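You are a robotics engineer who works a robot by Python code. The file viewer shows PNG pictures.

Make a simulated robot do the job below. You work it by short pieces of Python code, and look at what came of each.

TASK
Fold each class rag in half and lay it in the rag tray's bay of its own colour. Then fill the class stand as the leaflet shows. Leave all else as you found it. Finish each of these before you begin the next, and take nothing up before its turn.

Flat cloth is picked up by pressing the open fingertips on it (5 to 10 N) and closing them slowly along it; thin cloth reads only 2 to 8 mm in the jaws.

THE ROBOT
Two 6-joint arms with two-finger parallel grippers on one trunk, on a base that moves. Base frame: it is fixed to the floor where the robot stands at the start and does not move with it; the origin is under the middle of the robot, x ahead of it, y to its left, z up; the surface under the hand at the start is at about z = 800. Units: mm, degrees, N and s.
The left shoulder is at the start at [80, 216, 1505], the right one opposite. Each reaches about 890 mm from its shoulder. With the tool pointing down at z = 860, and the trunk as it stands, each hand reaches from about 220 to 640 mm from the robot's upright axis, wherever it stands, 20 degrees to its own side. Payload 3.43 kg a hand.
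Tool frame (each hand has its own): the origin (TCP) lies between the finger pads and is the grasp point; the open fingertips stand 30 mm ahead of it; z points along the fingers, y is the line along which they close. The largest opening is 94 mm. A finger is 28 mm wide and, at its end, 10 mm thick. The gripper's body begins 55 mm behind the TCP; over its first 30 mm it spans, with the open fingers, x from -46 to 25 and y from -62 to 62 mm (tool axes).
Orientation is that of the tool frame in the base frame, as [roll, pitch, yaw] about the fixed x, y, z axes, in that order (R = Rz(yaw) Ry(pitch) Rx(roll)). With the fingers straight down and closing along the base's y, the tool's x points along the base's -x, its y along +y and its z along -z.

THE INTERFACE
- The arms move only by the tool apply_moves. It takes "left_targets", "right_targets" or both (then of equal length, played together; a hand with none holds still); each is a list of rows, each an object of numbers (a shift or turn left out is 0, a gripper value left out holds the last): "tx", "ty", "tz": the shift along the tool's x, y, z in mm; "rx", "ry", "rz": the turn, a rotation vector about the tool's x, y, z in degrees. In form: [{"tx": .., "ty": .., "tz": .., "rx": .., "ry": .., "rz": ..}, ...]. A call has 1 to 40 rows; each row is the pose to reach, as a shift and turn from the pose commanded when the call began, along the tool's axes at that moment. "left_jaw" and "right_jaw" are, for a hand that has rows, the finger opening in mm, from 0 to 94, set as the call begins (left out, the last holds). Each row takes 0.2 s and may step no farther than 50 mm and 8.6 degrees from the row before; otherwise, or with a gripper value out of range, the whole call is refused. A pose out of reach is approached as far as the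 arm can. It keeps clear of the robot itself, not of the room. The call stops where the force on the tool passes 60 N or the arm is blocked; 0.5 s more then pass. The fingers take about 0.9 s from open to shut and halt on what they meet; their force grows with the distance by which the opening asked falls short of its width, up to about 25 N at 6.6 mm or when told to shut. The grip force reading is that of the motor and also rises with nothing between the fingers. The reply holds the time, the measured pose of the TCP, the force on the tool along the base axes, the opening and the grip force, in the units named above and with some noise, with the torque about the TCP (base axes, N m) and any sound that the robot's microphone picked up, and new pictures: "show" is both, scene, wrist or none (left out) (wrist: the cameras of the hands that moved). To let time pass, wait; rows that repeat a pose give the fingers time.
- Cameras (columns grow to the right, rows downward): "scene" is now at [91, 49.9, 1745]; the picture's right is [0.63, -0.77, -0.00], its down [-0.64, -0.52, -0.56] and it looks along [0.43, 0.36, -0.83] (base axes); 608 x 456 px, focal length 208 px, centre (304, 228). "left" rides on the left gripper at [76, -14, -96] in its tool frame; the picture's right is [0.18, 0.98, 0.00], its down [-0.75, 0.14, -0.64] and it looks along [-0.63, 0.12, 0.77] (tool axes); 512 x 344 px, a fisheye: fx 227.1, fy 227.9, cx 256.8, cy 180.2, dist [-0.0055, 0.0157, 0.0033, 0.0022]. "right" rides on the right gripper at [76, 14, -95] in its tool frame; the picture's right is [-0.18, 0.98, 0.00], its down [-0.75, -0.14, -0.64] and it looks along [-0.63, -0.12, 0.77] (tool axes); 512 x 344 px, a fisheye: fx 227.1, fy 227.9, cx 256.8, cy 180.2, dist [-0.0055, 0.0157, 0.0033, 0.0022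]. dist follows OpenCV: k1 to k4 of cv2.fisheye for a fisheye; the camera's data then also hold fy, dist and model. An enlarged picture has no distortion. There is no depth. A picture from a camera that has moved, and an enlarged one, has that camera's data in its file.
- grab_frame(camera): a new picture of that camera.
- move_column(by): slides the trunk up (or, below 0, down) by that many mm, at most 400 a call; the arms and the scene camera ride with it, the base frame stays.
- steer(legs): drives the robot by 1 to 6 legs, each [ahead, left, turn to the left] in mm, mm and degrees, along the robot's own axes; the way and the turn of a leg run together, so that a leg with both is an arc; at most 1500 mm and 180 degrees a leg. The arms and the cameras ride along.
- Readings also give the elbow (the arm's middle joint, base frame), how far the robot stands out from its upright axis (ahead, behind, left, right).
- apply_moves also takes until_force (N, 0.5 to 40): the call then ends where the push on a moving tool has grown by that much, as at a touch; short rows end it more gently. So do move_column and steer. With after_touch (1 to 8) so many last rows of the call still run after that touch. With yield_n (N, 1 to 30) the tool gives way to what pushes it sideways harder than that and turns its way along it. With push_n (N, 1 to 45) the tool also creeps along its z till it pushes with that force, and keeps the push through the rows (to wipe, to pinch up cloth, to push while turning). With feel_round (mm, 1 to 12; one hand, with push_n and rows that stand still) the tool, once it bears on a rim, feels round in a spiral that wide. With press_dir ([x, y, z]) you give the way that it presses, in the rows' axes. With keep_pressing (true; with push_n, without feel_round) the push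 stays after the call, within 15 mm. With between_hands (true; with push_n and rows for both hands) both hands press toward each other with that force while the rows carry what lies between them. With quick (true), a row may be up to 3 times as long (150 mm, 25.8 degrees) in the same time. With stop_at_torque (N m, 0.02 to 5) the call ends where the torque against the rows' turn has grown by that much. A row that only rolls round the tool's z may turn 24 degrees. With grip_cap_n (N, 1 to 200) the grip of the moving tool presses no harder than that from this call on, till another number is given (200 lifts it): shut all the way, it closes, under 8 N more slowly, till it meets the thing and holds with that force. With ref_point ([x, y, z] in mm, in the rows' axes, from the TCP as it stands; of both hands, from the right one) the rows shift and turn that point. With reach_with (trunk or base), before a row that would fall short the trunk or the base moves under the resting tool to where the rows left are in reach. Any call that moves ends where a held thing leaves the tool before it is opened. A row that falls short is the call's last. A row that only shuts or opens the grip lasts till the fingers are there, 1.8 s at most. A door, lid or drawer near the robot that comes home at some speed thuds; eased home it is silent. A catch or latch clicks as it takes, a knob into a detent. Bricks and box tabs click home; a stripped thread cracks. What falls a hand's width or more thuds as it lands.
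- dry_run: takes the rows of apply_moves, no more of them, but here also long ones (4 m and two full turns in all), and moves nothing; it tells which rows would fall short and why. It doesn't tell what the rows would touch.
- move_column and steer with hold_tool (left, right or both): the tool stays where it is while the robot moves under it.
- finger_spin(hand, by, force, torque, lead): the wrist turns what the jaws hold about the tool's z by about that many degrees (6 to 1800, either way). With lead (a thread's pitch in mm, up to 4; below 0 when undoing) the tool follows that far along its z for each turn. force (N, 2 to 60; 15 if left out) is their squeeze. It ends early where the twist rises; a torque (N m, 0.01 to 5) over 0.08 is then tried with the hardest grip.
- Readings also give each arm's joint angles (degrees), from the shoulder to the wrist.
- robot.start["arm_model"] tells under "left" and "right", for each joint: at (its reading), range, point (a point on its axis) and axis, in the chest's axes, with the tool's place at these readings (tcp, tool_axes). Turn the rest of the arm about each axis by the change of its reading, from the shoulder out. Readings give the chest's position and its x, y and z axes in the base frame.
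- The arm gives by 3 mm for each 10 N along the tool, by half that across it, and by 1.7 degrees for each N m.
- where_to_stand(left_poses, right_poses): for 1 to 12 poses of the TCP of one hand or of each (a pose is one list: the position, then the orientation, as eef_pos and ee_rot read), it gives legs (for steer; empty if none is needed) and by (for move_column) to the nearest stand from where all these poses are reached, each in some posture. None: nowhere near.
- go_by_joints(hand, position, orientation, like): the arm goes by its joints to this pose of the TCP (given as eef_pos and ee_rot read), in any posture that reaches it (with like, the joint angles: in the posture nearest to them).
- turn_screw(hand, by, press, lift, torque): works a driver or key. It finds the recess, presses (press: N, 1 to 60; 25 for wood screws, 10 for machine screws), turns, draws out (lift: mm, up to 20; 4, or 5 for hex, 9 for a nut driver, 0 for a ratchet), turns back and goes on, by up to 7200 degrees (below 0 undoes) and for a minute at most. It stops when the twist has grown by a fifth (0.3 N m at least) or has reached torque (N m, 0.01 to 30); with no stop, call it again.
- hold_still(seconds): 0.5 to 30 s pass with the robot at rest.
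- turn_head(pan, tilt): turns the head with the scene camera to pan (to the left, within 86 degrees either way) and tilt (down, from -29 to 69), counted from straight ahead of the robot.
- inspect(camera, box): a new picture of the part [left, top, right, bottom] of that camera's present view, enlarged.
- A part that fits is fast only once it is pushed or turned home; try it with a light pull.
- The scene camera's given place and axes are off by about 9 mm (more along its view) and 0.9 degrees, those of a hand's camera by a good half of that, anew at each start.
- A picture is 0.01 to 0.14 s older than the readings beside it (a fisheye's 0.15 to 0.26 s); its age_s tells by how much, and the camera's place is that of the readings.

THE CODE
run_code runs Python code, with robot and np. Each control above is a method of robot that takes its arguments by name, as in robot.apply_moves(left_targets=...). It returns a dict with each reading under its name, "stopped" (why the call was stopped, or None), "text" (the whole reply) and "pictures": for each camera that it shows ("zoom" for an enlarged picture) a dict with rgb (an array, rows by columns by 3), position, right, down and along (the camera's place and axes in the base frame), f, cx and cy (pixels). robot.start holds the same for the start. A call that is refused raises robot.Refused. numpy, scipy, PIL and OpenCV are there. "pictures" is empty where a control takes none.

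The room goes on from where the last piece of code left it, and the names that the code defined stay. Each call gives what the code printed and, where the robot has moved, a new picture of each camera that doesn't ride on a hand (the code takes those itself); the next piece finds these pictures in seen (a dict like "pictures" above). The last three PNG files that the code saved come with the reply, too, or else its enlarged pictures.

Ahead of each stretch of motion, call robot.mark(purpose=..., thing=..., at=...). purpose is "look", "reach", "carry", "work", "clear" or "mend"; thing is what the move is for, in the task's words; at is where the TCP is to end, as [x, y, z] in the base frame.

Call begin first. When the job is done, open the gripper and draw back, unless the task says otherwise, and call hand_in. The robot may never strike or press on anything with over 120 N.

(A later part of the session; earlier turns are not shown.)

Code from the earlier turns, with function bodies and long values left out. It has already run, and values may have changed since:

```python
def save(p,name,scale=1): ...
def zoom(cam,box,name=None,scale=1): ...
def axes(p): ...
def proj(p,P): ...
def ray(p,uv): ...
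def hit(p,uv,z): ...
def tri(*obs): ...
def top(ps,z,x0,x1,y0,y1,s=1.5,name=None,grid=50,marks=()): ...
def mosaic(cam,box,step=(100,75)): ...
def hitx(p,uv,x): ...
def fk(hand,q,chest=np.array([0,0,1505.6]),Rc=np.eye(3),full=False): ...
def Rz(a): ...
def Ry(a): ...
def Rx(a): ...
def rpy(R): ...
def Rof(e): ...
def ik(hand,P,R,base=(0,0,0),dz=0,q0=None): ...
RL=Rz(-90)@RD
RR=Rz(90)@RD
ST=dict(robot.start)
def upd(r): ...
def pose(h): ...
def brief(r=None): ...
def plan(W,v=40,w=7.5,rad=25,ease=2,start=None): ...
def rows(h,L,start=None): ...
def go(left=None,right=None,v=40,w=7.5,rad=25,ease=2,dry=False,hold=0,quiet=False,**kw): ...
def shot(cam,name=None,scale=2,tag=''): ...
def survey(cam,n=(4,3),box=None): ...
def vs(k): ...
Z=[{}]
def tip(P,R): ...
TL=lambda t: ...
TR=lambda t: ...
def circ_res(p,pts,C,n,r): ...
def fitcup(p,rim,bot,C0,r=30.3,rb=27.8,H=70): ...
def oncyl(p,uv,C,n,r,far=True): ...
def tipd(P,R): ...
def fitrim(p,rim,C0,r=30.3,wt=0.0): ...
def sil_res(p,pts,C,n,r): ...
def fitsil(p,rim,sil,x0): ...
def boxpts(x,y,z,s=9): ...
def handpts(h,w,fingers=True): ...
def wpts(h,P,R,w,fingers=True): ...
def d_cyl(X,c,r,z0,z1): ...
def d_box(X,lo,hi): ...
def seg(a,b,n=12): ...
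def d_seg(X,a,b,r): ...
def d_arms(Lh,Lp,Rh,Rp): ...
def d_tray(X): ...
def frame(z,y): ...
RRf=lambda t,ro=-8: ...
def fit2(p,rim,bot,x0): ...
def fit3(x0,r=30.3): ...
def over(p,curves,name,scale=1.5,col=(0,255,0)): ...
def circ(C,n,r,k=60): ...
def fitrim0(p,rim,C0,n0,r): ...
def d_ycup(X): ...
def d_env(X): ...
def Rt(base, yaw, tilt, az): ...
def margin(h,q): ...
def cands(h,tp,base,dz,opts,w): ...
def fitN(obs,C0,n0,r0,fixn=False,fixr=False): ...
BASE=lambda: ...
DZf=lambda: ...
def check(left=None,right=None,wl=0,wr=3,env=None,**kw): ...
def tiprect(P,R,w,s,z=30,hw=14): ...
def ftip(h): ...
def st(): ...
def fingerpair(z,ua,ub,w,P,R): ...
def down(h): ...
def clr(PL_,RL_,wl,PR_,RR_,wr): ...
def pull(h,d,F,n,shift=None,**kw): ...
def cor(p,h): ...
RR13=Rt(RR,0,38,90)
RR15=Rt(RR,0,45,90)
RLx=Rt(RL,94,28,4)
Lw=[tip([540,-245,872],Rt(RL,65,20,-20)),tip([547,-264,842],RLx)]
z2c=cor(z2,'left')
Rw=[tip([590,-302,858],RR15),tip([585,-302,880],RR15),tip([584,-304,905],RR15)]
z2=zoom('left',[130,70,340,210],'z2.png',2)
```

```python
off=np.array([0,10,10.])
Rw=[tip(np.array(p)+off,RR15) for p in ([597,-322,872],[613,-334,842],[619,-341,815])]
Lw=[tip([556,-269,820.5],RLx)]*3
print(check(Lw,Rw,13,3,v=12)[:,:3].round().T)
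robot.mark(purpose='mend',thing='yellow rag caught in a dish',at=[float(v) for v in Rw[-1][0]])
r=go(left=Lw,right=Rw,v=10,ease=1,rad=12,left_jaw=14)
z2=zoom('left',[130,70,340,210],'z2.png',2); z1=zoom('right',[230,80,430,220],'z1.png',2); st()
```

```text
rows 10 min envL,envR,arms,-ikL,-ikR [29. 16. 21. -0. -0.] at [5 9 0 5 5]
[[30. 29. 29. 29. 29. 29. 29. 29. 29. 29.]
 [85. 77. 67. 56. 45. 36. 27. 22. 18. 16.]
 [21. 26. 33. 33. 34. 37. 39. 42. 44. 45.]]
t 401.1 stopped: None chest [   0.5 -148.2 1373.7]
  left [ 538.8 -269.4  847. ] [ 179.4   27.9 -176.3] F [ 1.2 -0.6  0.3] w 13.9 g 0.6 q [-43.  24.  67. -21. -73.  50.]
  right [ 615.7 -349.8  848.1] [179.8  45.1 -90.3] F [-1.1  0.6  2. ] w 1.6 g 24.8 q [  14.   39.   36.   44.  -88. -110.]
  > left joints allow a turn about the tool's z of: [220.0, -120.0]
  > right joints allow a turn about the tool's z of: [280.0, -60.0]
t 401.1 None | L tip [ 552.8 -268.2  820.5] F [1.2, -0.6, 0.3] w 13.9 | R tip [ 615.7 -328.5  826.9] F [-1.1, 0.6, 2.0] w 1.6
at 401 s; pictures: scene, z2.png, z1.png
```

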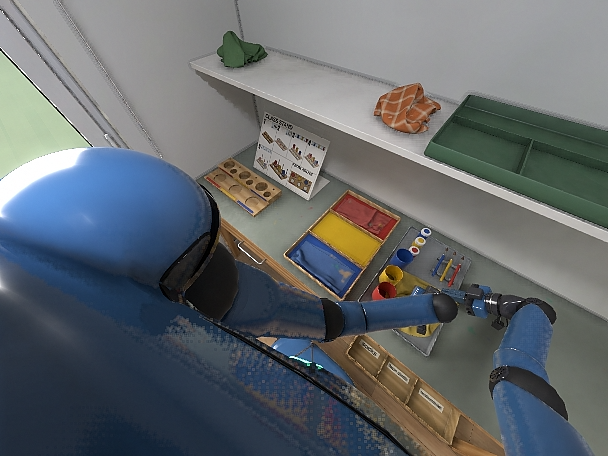

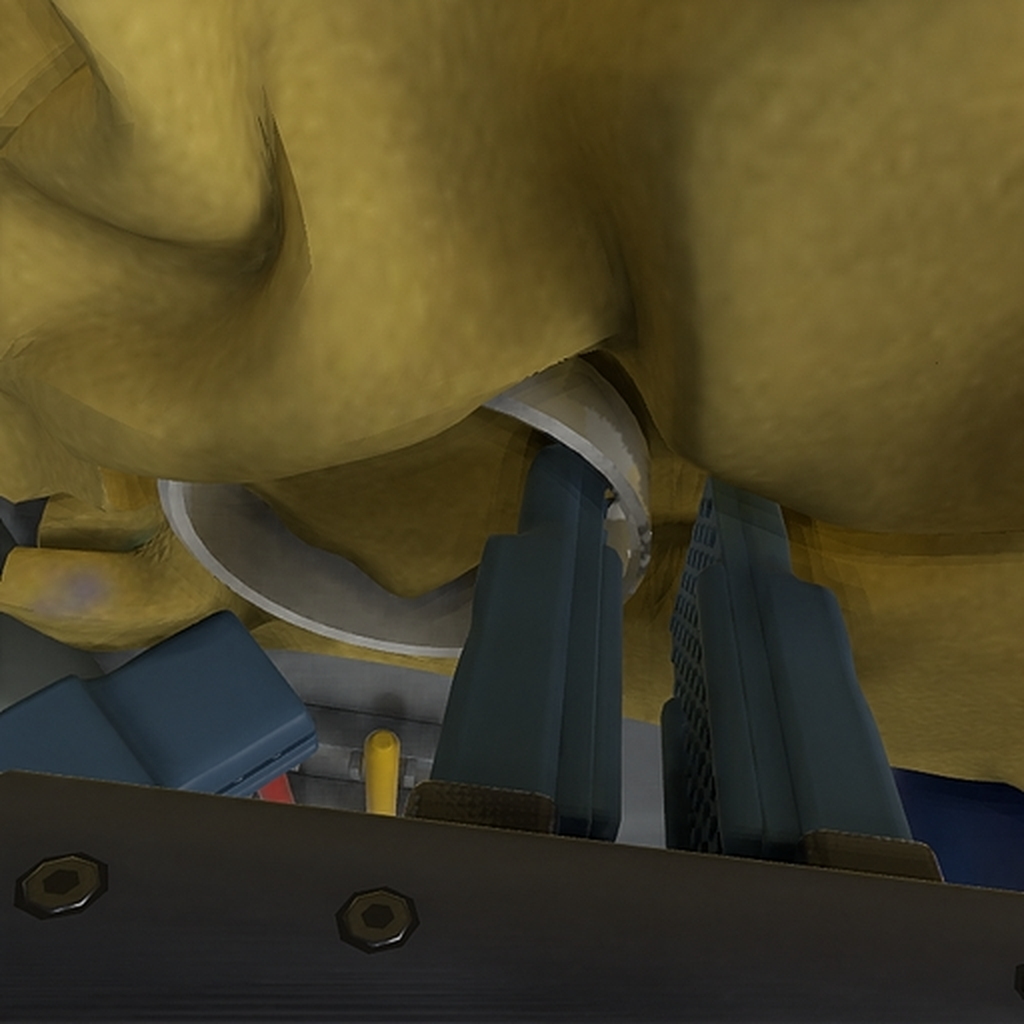

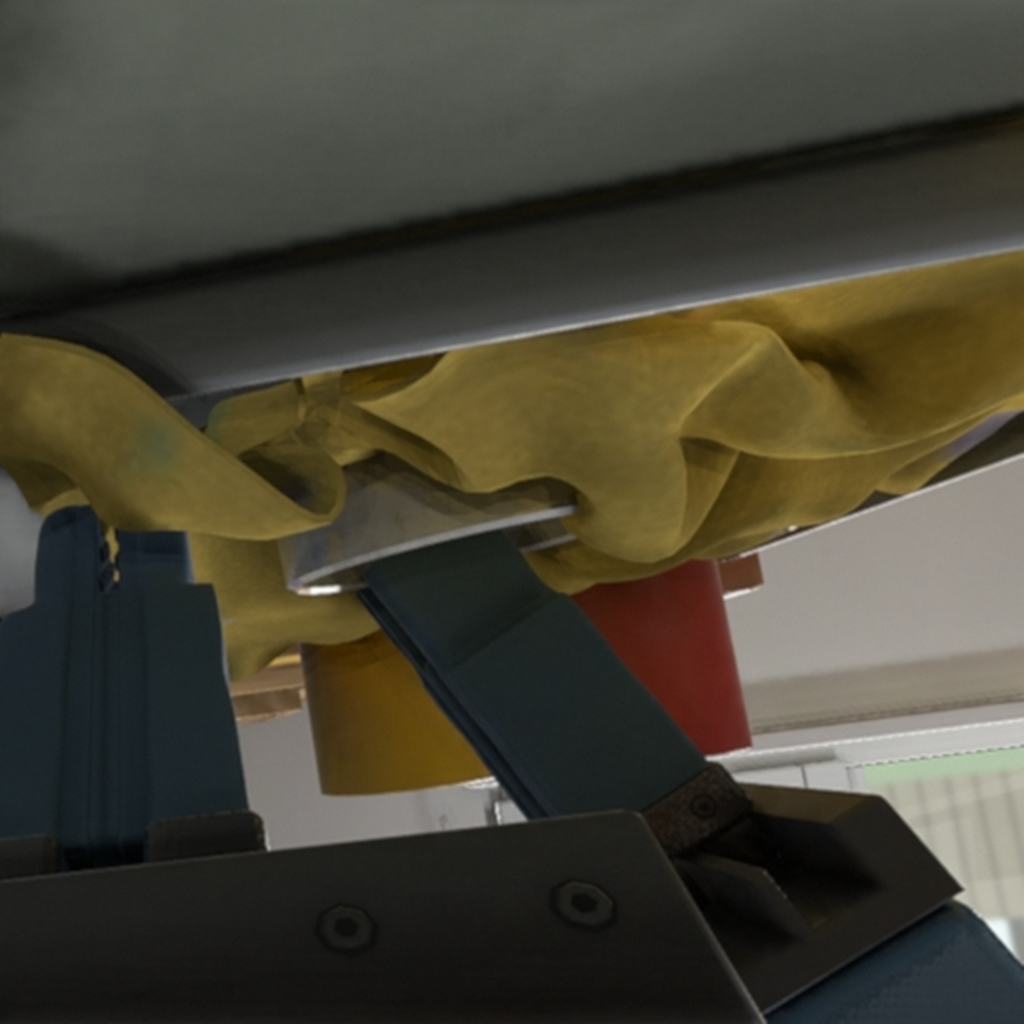

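```python
z2c=cor(z2,'left')
p2=np.array([(490,403),(560,435),(620,490),(643,545),(440,652),(360,645),(270,612),(200,555),(168,490)])/2
o=fitN([(z2c,p2)],[556,-301,824],[0,0,1.],33,fixr=True); print(o)
C=o[0]; d=ray(z2c,np.array([410,597])/2); O=np.array(z2c['position'])
ts=np.linspace(80,250,1700); X=O+ts[:,None]*d; rr=np.hypot(X[:,0]-C[0],X[:,1]-C[1]); i=np.where((rr[:-1]<31.6)&(rr[1:]>=31.6))[0][-1]; print('U',X[i],np.degrees(np.arctan2(X[i,1]-C[1],X[i,0]-C[0])))
r=upd(robot.apply_moves(left_targets=rows('left',[tip([555,-269.5,818.5],RLx)])*2,left_jaw=0,grip_cap_n=20)); st()
robot.mark(purpose='mend',thing='yellow rag caught in a dish',at=[float(v) for v in pose('right')[0]+np.array([18,-20,2])])
pull('right',[0.66,-0.74,0.1],24,9)
print([l for l in ST['text'].splitlines() if 'mean' in l or 'sound' in l or 'stop' in l])
z2=zoom('left',[130,70,340,210],'z2.png',2); z1=zoom('right',[230,80,430,220],'z1.png',2)
```

```text
(array([ 555.7, -300.1,  823.9]), array([ -5.,   9., 100.]), np.float64(33.0), np.float64(0.58))
U [ 587.2 -302.3  815.4] -4.046058244959007
t 402.0 None | L tip [ 556.7 -270.4  819.1] F [0.2, -0.7, 3.1] w 6.8 | R tip [ 615.5 -328.5  827. ] F [-0.7, 1.0, 2.6] w 1.6
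t 403.5 None | L tip [ 557.2 -271.5  819.2] F [6.8, -6.1, -0.2] w 6.8 | R tip [ 627.4 -344.2  829.5] F [-7.0, 6.6, 1.7] w 1.8
['left_mean force: [3.81, -3.98, 1.5]', 'right_mean force: [-4.7, 4.49, 0.69]']
at 403 s; pictures: scene, z2.png, z1.png
```

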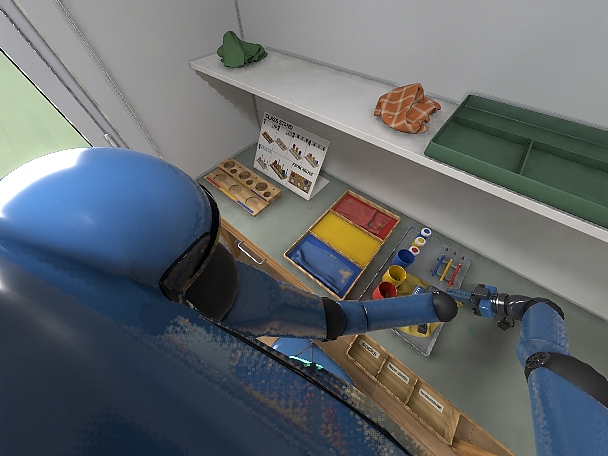

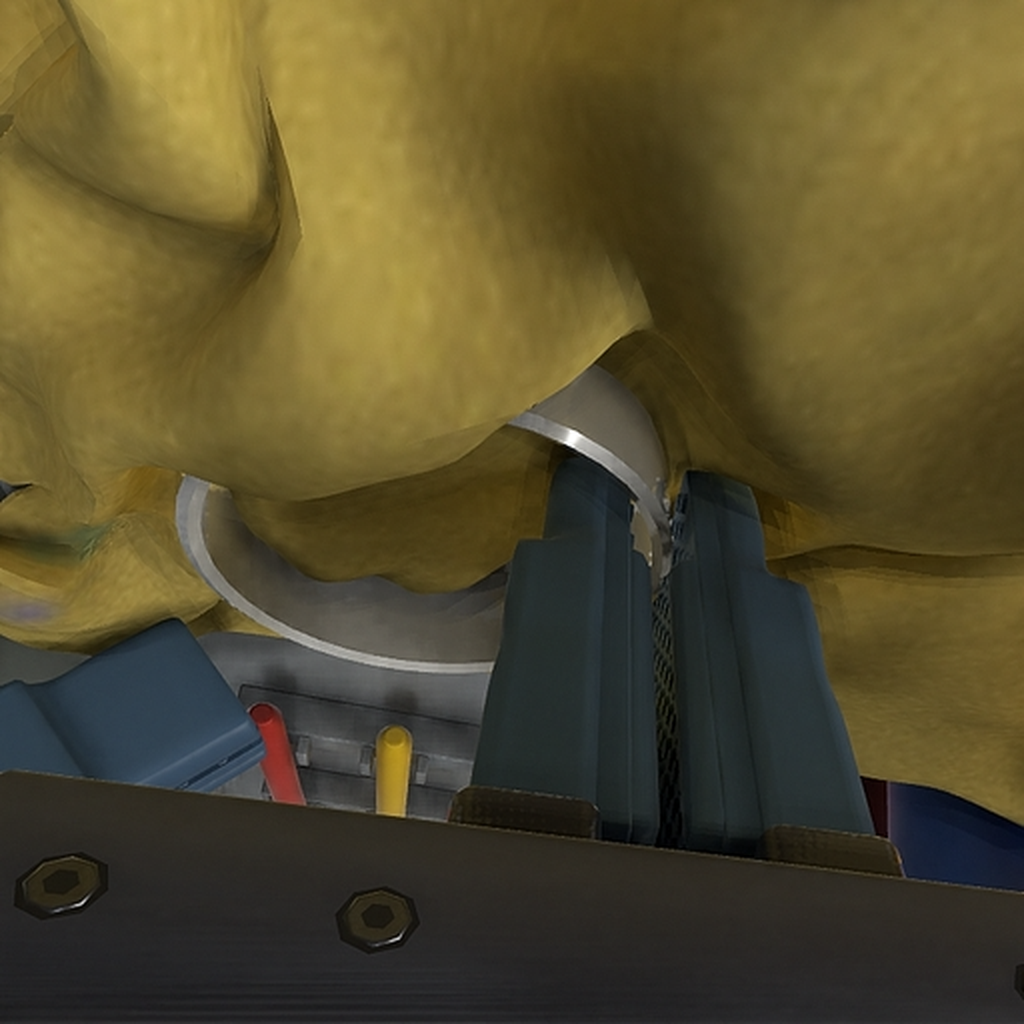

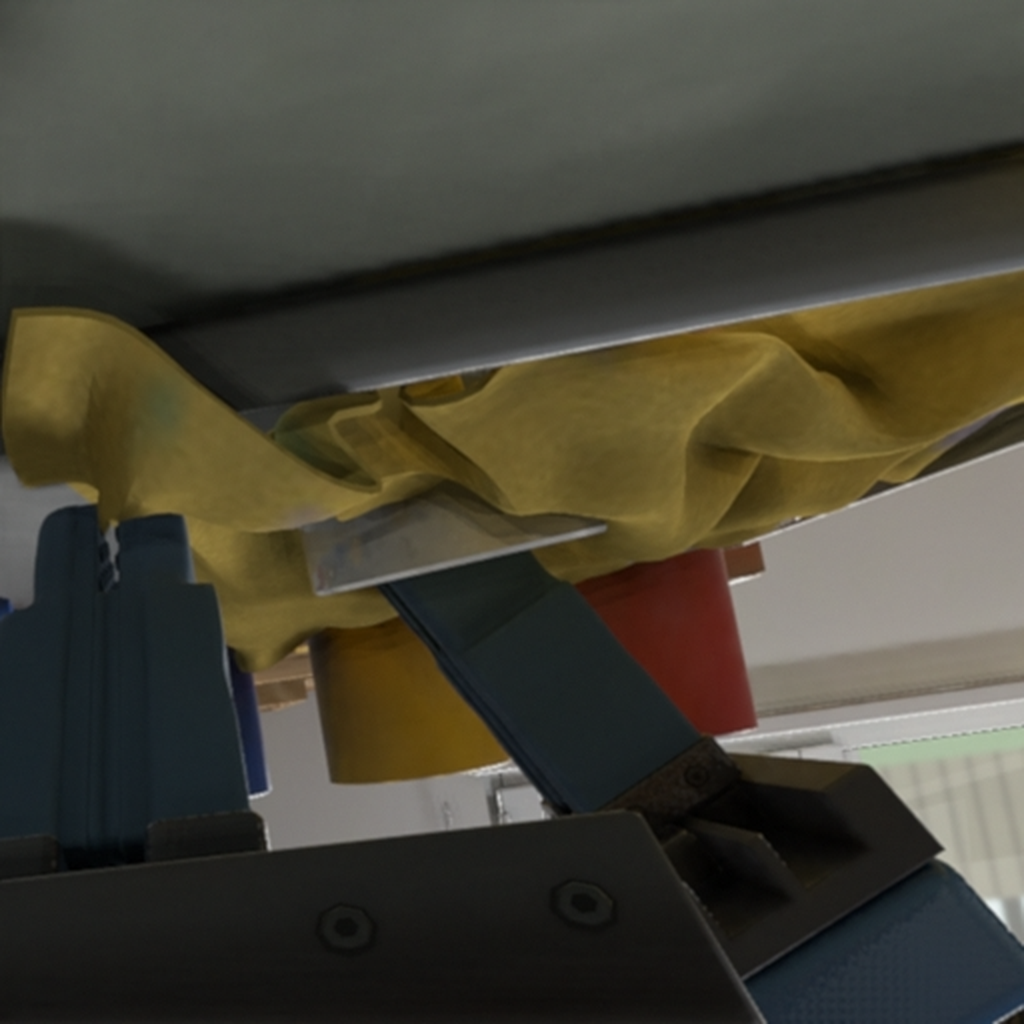

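```python
z2=zoom('left',[165,150,245,210],'z2.png',2); z1=zoom('right',[255,120,335,180],'z1.png',2); print(ST['right_joint angles'])
```

```text
[15.0, 49.3, 0.0, 14.8, 43.9, -82.6, -117.8]
at 403 s; pictures: z2.png, z1.png
```

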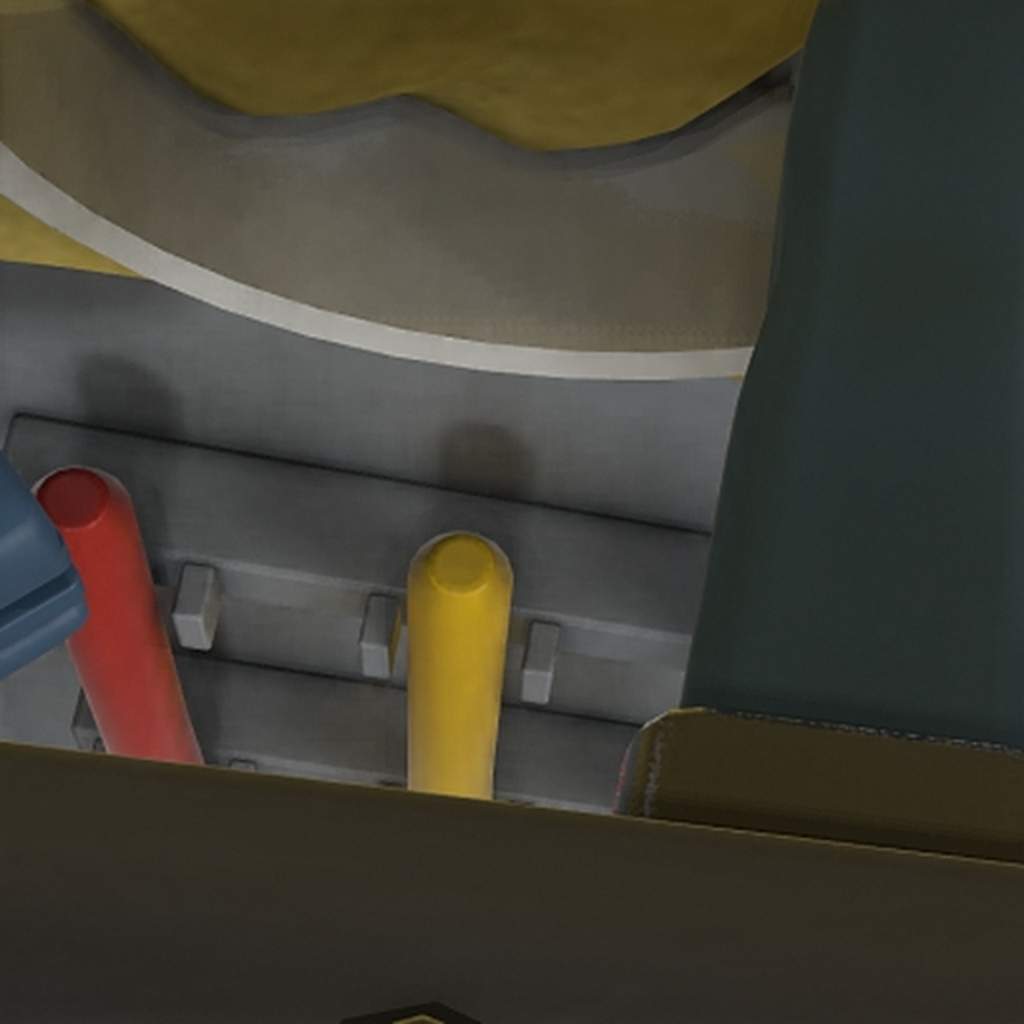

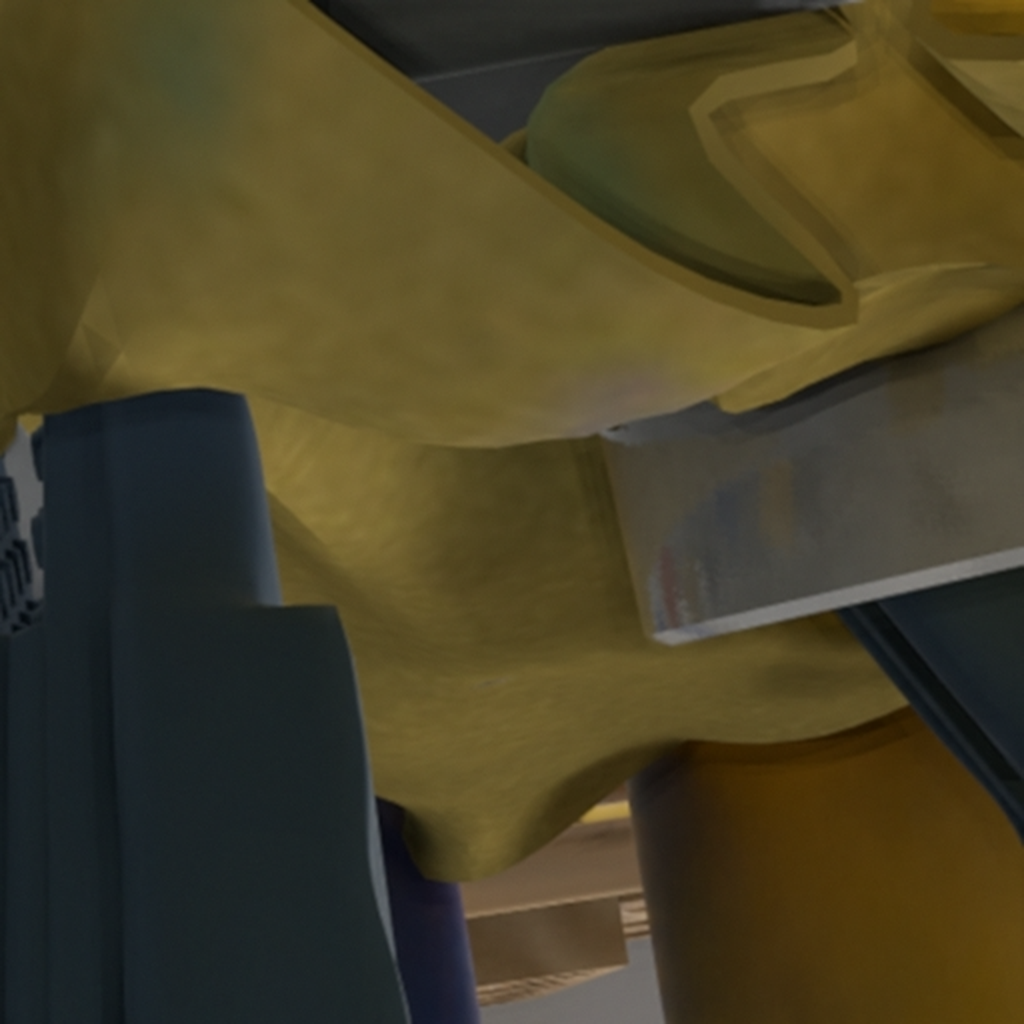

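```python
RR16=Rt(RR,0,33,85)
robot.mark(purpose='mend',thing='yellow rag caught in a dish',at=[float(v) for v in tip([585,-284,816],Rt(RL,32,12,-58))[0]])
r=go(right=[tip([603,-333,828],RR16)],v=12,ease=1)
r=upd(robot.apply_moves(left_targets=Z,left_jaw=18))
RLg=Rt(RL,32,12,-58)
Lw=[tip([554,-268,842],RLx),tip([570,-273,846],Rt(RL,62,18,-20)),tip([583,-282,836],RLg)]
print(check(Lw,[pose('right')]*3,18,3,v=14,rad=8,w=8.3)[:,:3].round().T)
r=go(left=Lw,v=14,w=8.3,ease=1,rad=8)
z2=zoom('left',[170,70,340,200],'z2.png',2); z1=zoom('right',[230,80,430,220],'z1.png',2)
z2c=cor(z2,'left'); top([z2c],824,490,620,-350,-220,s=6,name='t1.png',grid=10); st()
```

```text
t 404.7 stopped: None chest [   0.5 -148.4 1373.7]
  left [ 542.2 -271.4  845.2] [-179.8   28.  -176. ] F [ 0.7 -1.1  3.4] w 6.8 g 18.4 q [-43.  24.  66. -21. -72.  50.]
  right [ 605.  -351.6  853.7] [-175.6   32.2  -88.3] F [-0.4  0.   0.3] w 1.8 g 25.5 q [  11.   29.   60.   32.  -91. -101.]
  > right joints allow a turn about the tool's z of: [270.0, -70.0]
rows 12 min envL,envR,arms,-ikL,-ikR [30. 31. 25. -0. -0.] at [ 0  0 11  7  0]
[[30. 30. 35. 41. 40. 41. 44. 42. 41. 43. 43. 42.]
 [31. 31. 31. 31. 31. 31. 31. 31. 31. 31. 31. 31.]
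 [27. 28. 32. 34. 34. 36. 37. 35. 32. 28. 26. 25.]]
t 408.0 stopped: None chest [   0.8 -149.  1373.7]
  left [ 581.  -277.8  864.3] [179.8  11.8 121.4] F [-0.2 -0.9 -0.1] w 18.0 g 0.1 q [-33.  38.  51.   5. -78. -26.]
  right [ 605.4 -351.3  853.2] [-175.6   32.2  -88.3] F [-0.4  0.2 -0.1] w 1.8 g 25.3 q [  11.   29.   60.   32.  -91. -101.]
  > left joints allow a turn about the tool's z of: [140.0, -190.0]
t 408.0 None | L tip [ 584.3 -283.   834.9] F [-0.2, -0.9, -0.1] w 18.0 | R tip [ 607.2 -335.3  827.9] F [-0.4, 0.2, -0.1] w 1.8
at 409 s; pictures: scene, z2.png, z1.png, t1.png
```

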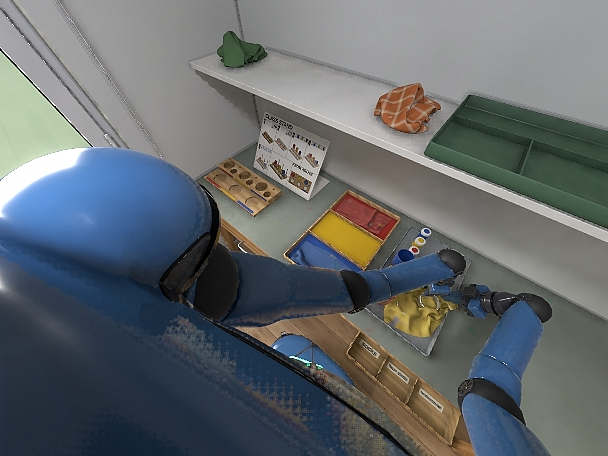

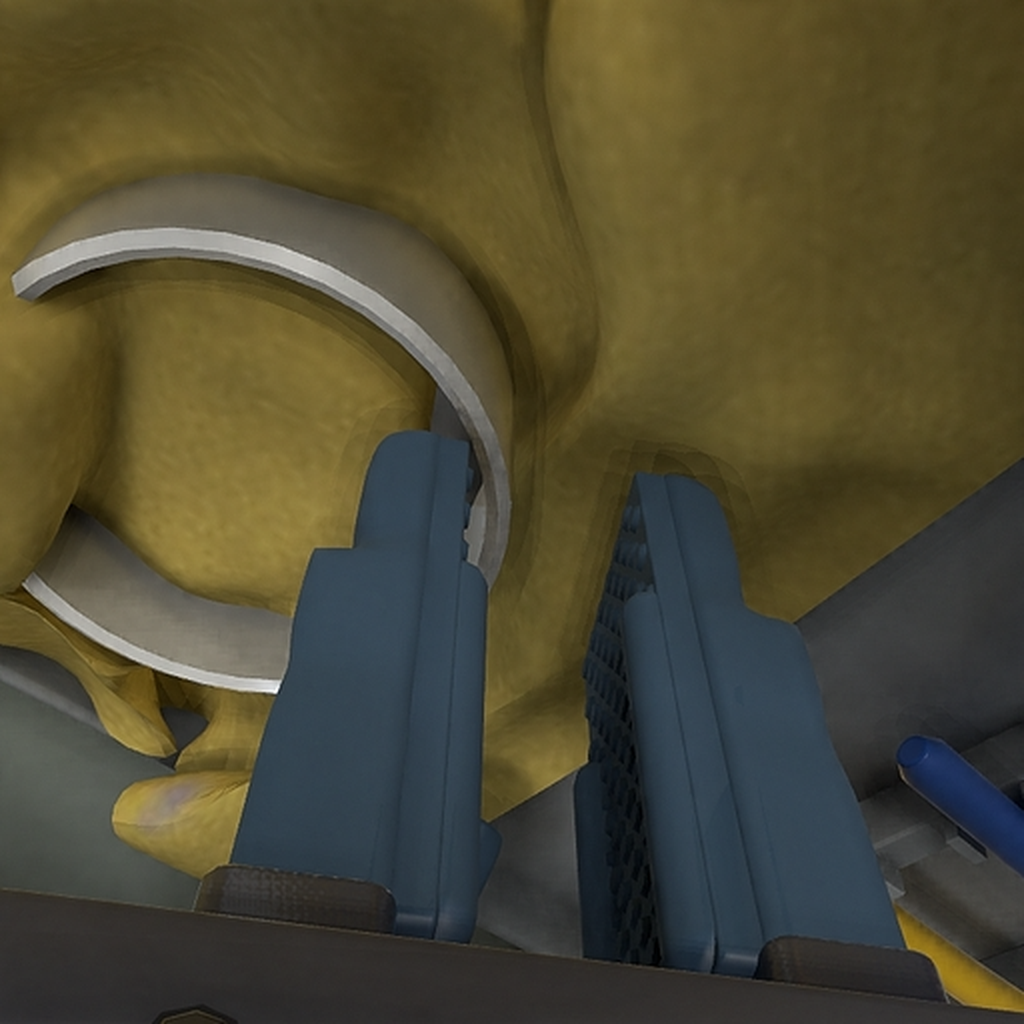

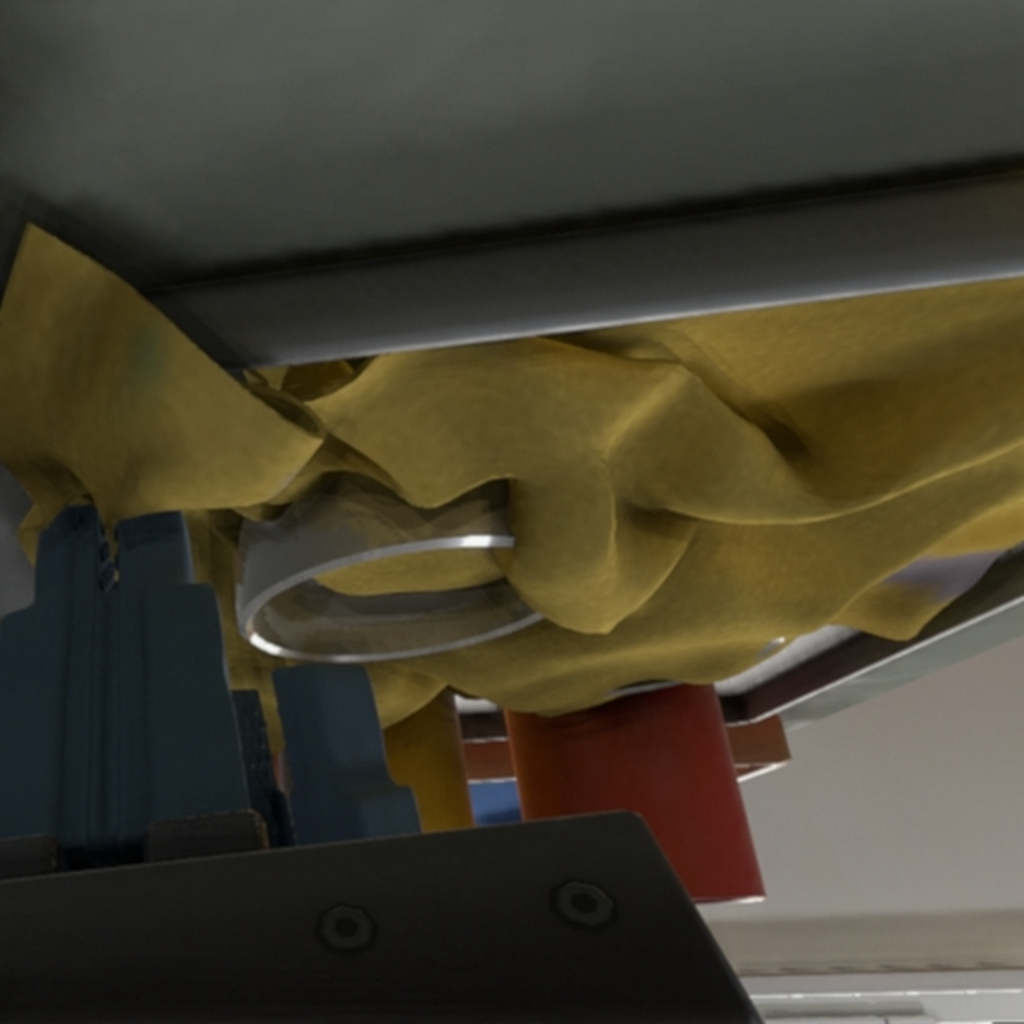

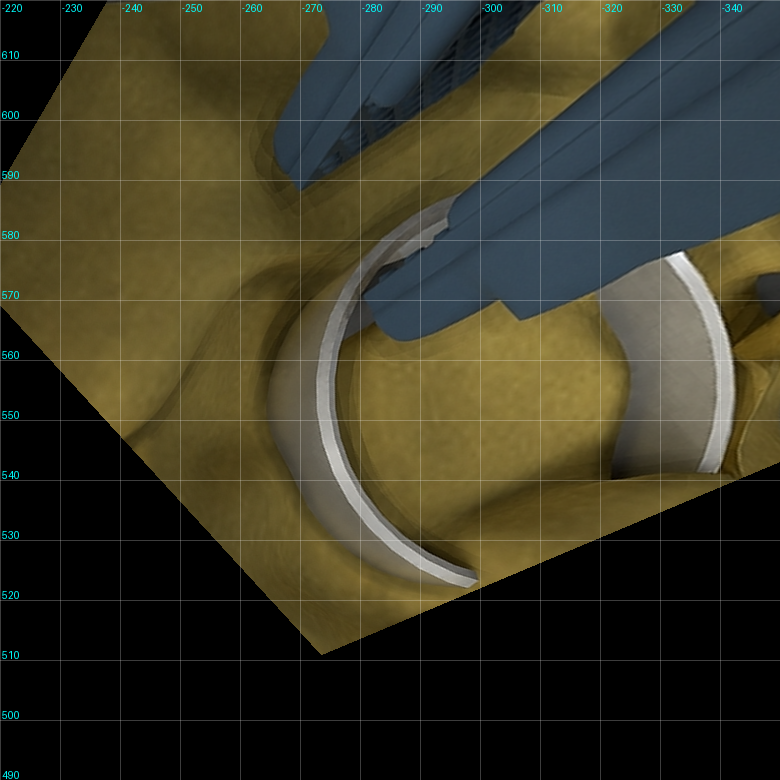

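```python
r=go(left=[tip([583,-288.5,828],RLg),tip([583,-289.5,815.5],RLg)],right=[tip([598,-345,830],RR16),tip([592,-352,828],RR16)],v=8,ease=1,rad=5,until_force=8)
r=upd(robot.apply_moves(left_targets=Z*2,left_jaw=0,grip_cap_n=20)); st()
robot.mark(purpose='mend',thing='yellow rag caught in a dish',at=[float(v) for v in pose('right')[0]+np.array([2,-35,2])])
pull('right',[0.08,-1,0.08],24,12)
print([l for l in ST['text'].splitlines() if 'mean' in l or 'sound' in l or 'stop' in l], ST['right_joint angles'])
z2=zoom('left',[130,70,340,210],'z2.png',2); z1=zoom('right',[230,80,430,220],'z1.png',2)
```

```text
t 411.7 stopped: stopped in row 4 (left hand): the force on the tool changed by as much as was asked; the commanded pose now lies on the row's line, as far along as the tool got chest [   0.9 -149.  1373.7]
  left [ 580.7 -283.5  859.4] [-180.    12.   122.1] F [ 0.  -0.3  1.8] w 18.0 g 0.1 q [-33.  39.  48.   5. -76. -25.]
  right [ 598.2 -362.   854.8] [-176.8   32.7  -89.1] F [ 0.6  0.5 -0.7] w 1.8 g 25.2 q [  12.   28.   61.   32.  -93. -102.]
  > left joints allow a turn about the tool's z of: [140.0, -190.0]
  > right joints allow a turn about the tool's z of: [270.0, -70.0]
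  > stopped in row 4 (left hand): the force on the tool changed by as much as was asked; the commanded pose now lies on the row's line, as far along as the tool got
t 412.8 None | L tip [ 582.5 -287.9  829.8] F [0.6, -0.2, 1.1] w 0.1 | R tip [ 599.4 -345.6  829.7] F [-0.1, 0.4, 0.2] w 1.8
t 415.6 None | L tip [ 582.9 -287.5  832. ] F [0.1, -1.4, 2.9] w 0.1 | R tip [ 601.3 -385.6  832.3] F [-0.8, 8.6, -0.8] w 1.8
['left_mean force: [0.09, -0.92, 1.51]', 'right_mean force: [-0.33, 6.15, 0.5]'] [16.6, 30.7, 0.0, 56.3, 32.9, -94.0, -106.2]
at 416 s; pictures: scene, z2.png, z1.png
```

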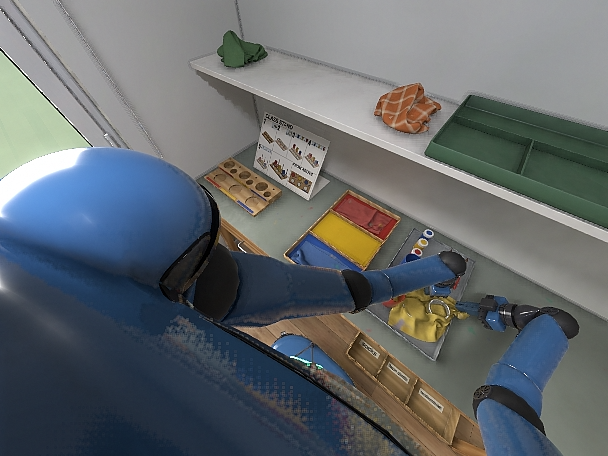

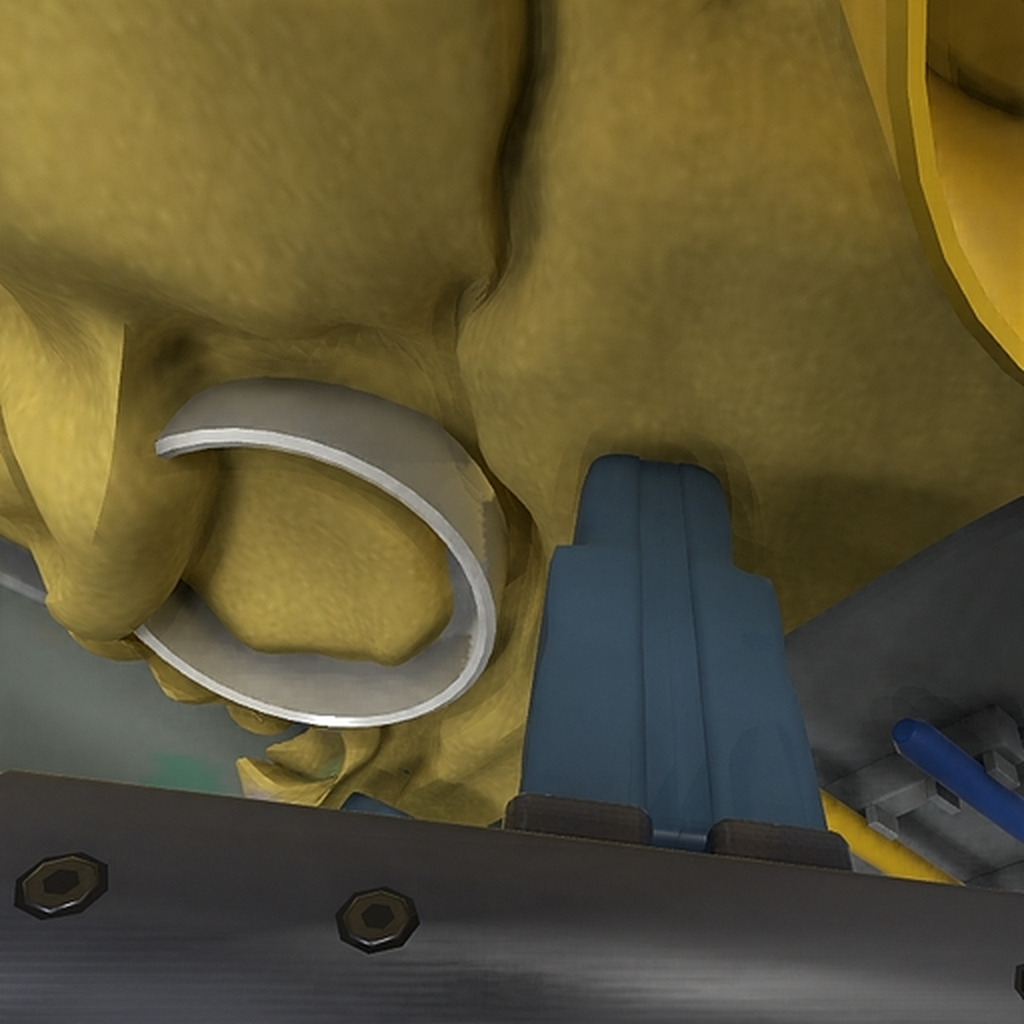

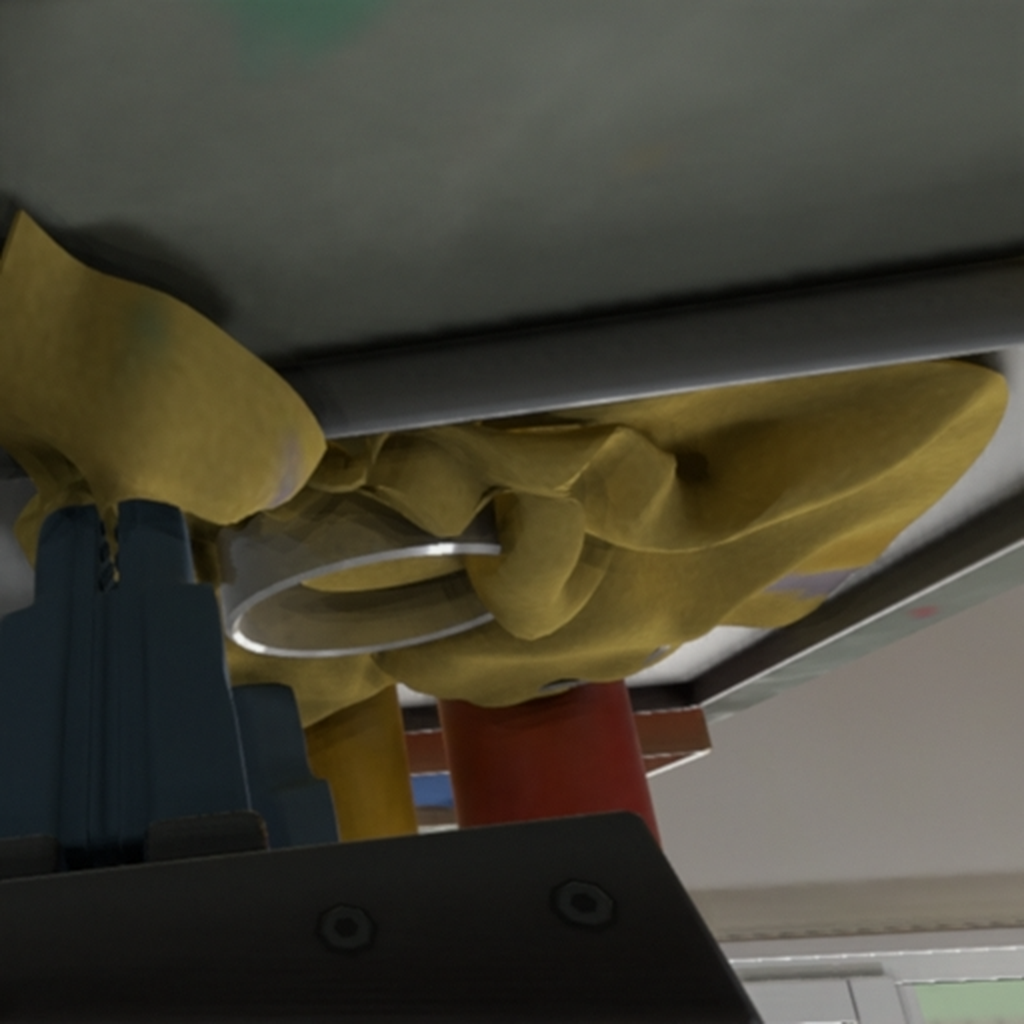

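```python
tr=ftip('right')
robot.mark(purpose='mend',thing='yellow rag caught in a dish',at=[float(v) for v in pose('right')[0]+np.array([3,20,0])])
r=go(right=[tip(tr+np.array([4,22,2]),pose('right')[1])],v=10,ease=1)
z2=zoom('left',[110,70,320,220],'z2.png',2); z2c=cor(z2,'left'); pl=shot('left'); plc=cor(pl,'left')
top([z2c,plc],824,440,680,-420,-130,s=3.5,name='t1.png',grid=20)
z3=zoom('scene',[345,215,485,375],'z3.png',1.7); st()
```

```text
t 416.8 stopped: None chest [   0.2 -150.2 1373.2]
  left [ 579.4 -282.7  861.2] [-180.    11.9  122.1] F [ 0.5 -0.8  2.5] w 0.1 g 19.4 q [-33.  39.  49.   5. -76. -25.]
  right [ 605.4 -383.6  857.5] [-176.8   32.7  -89.1] F [-0.6 -0.3 -0.3] w 1.8 g 24.6 q [  14.   30.   58.   32.  -93. -104.]
  > right joints allow a turn about the tool's z of: [270.0, -60.0]
t 416.8 None | L tip [ 582.7 -287.9  831.8] F [0.5, -0.8, 2.5] w 0.1 | R tip [ 606.8 -367.4  832.3] F [-0.6, -0.3, -0.3] w 1.8
at 417 s; pictures: scene, z2.png, t1.png, z3.png
```

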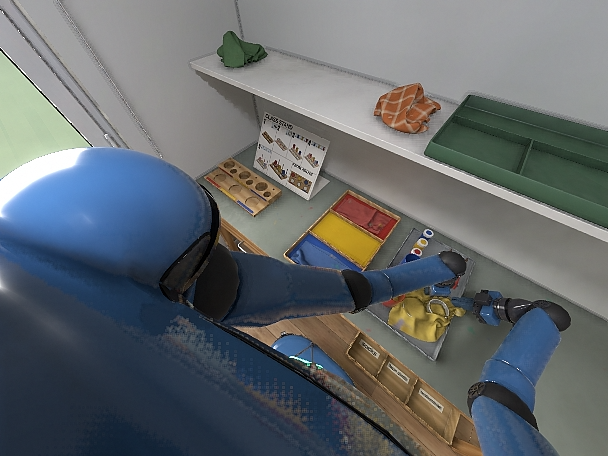

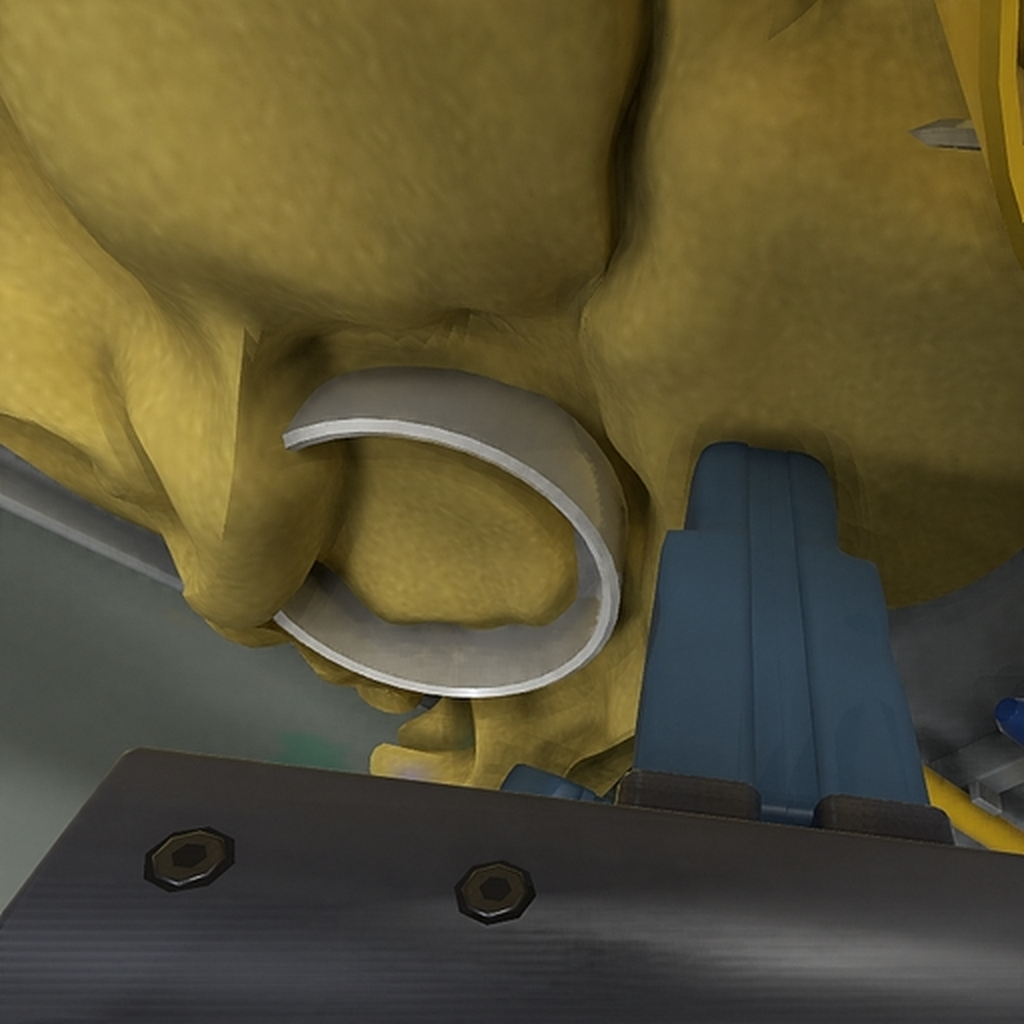

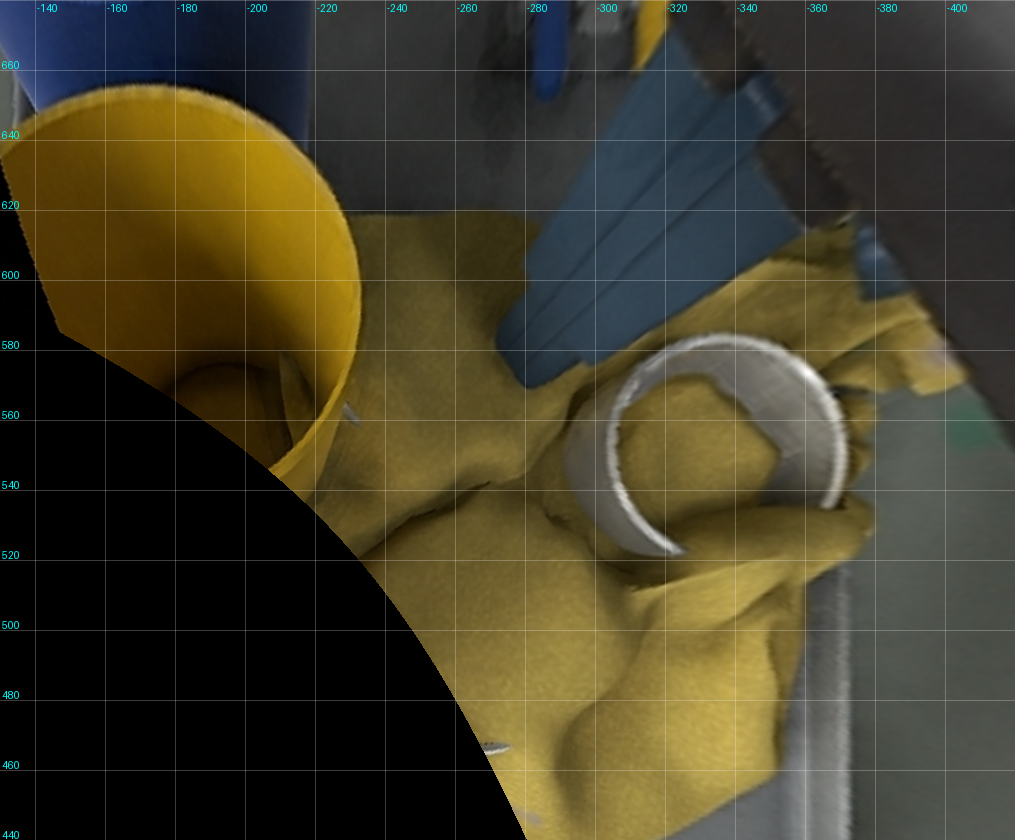

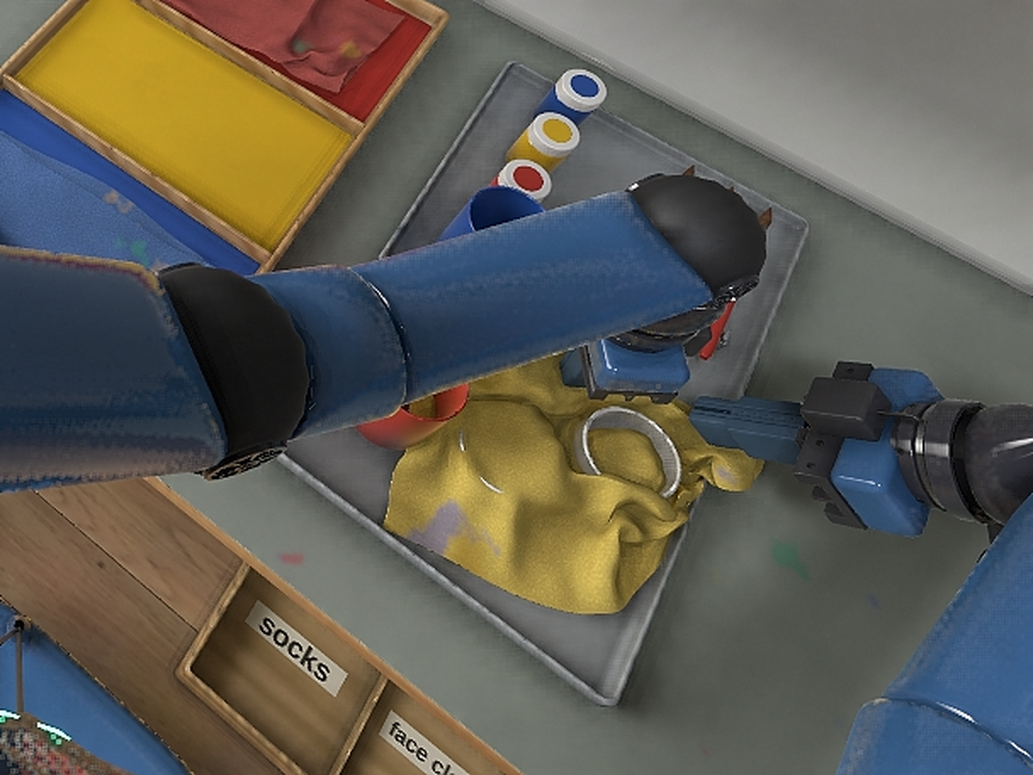

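```python
pl=shot('left','l.png',2); plc=cor(pl,'left')
p2=np.array([(288,437),(370,427),(460,448),(540,492),(598,555),(613,610),(580,665),(480,692),(380,678),(310,642)])/2
print(fitN([(z2c,p2)],[552,-338,824],[0,0,1.],33,fixr=True))
zy=zoom('left',[290,0,440,110],'z1.png',1.5); zr=zoom('left',[180,0,300,30],'z2.png',1.5)
```

```text
(array([ 550.8, -336.7,  825.8]), array([  3.,  -3., 100.]), np.float64(33.0), np.float64(0.63))
at 417 s; pictures: l.png, z1.png, z2.png
```

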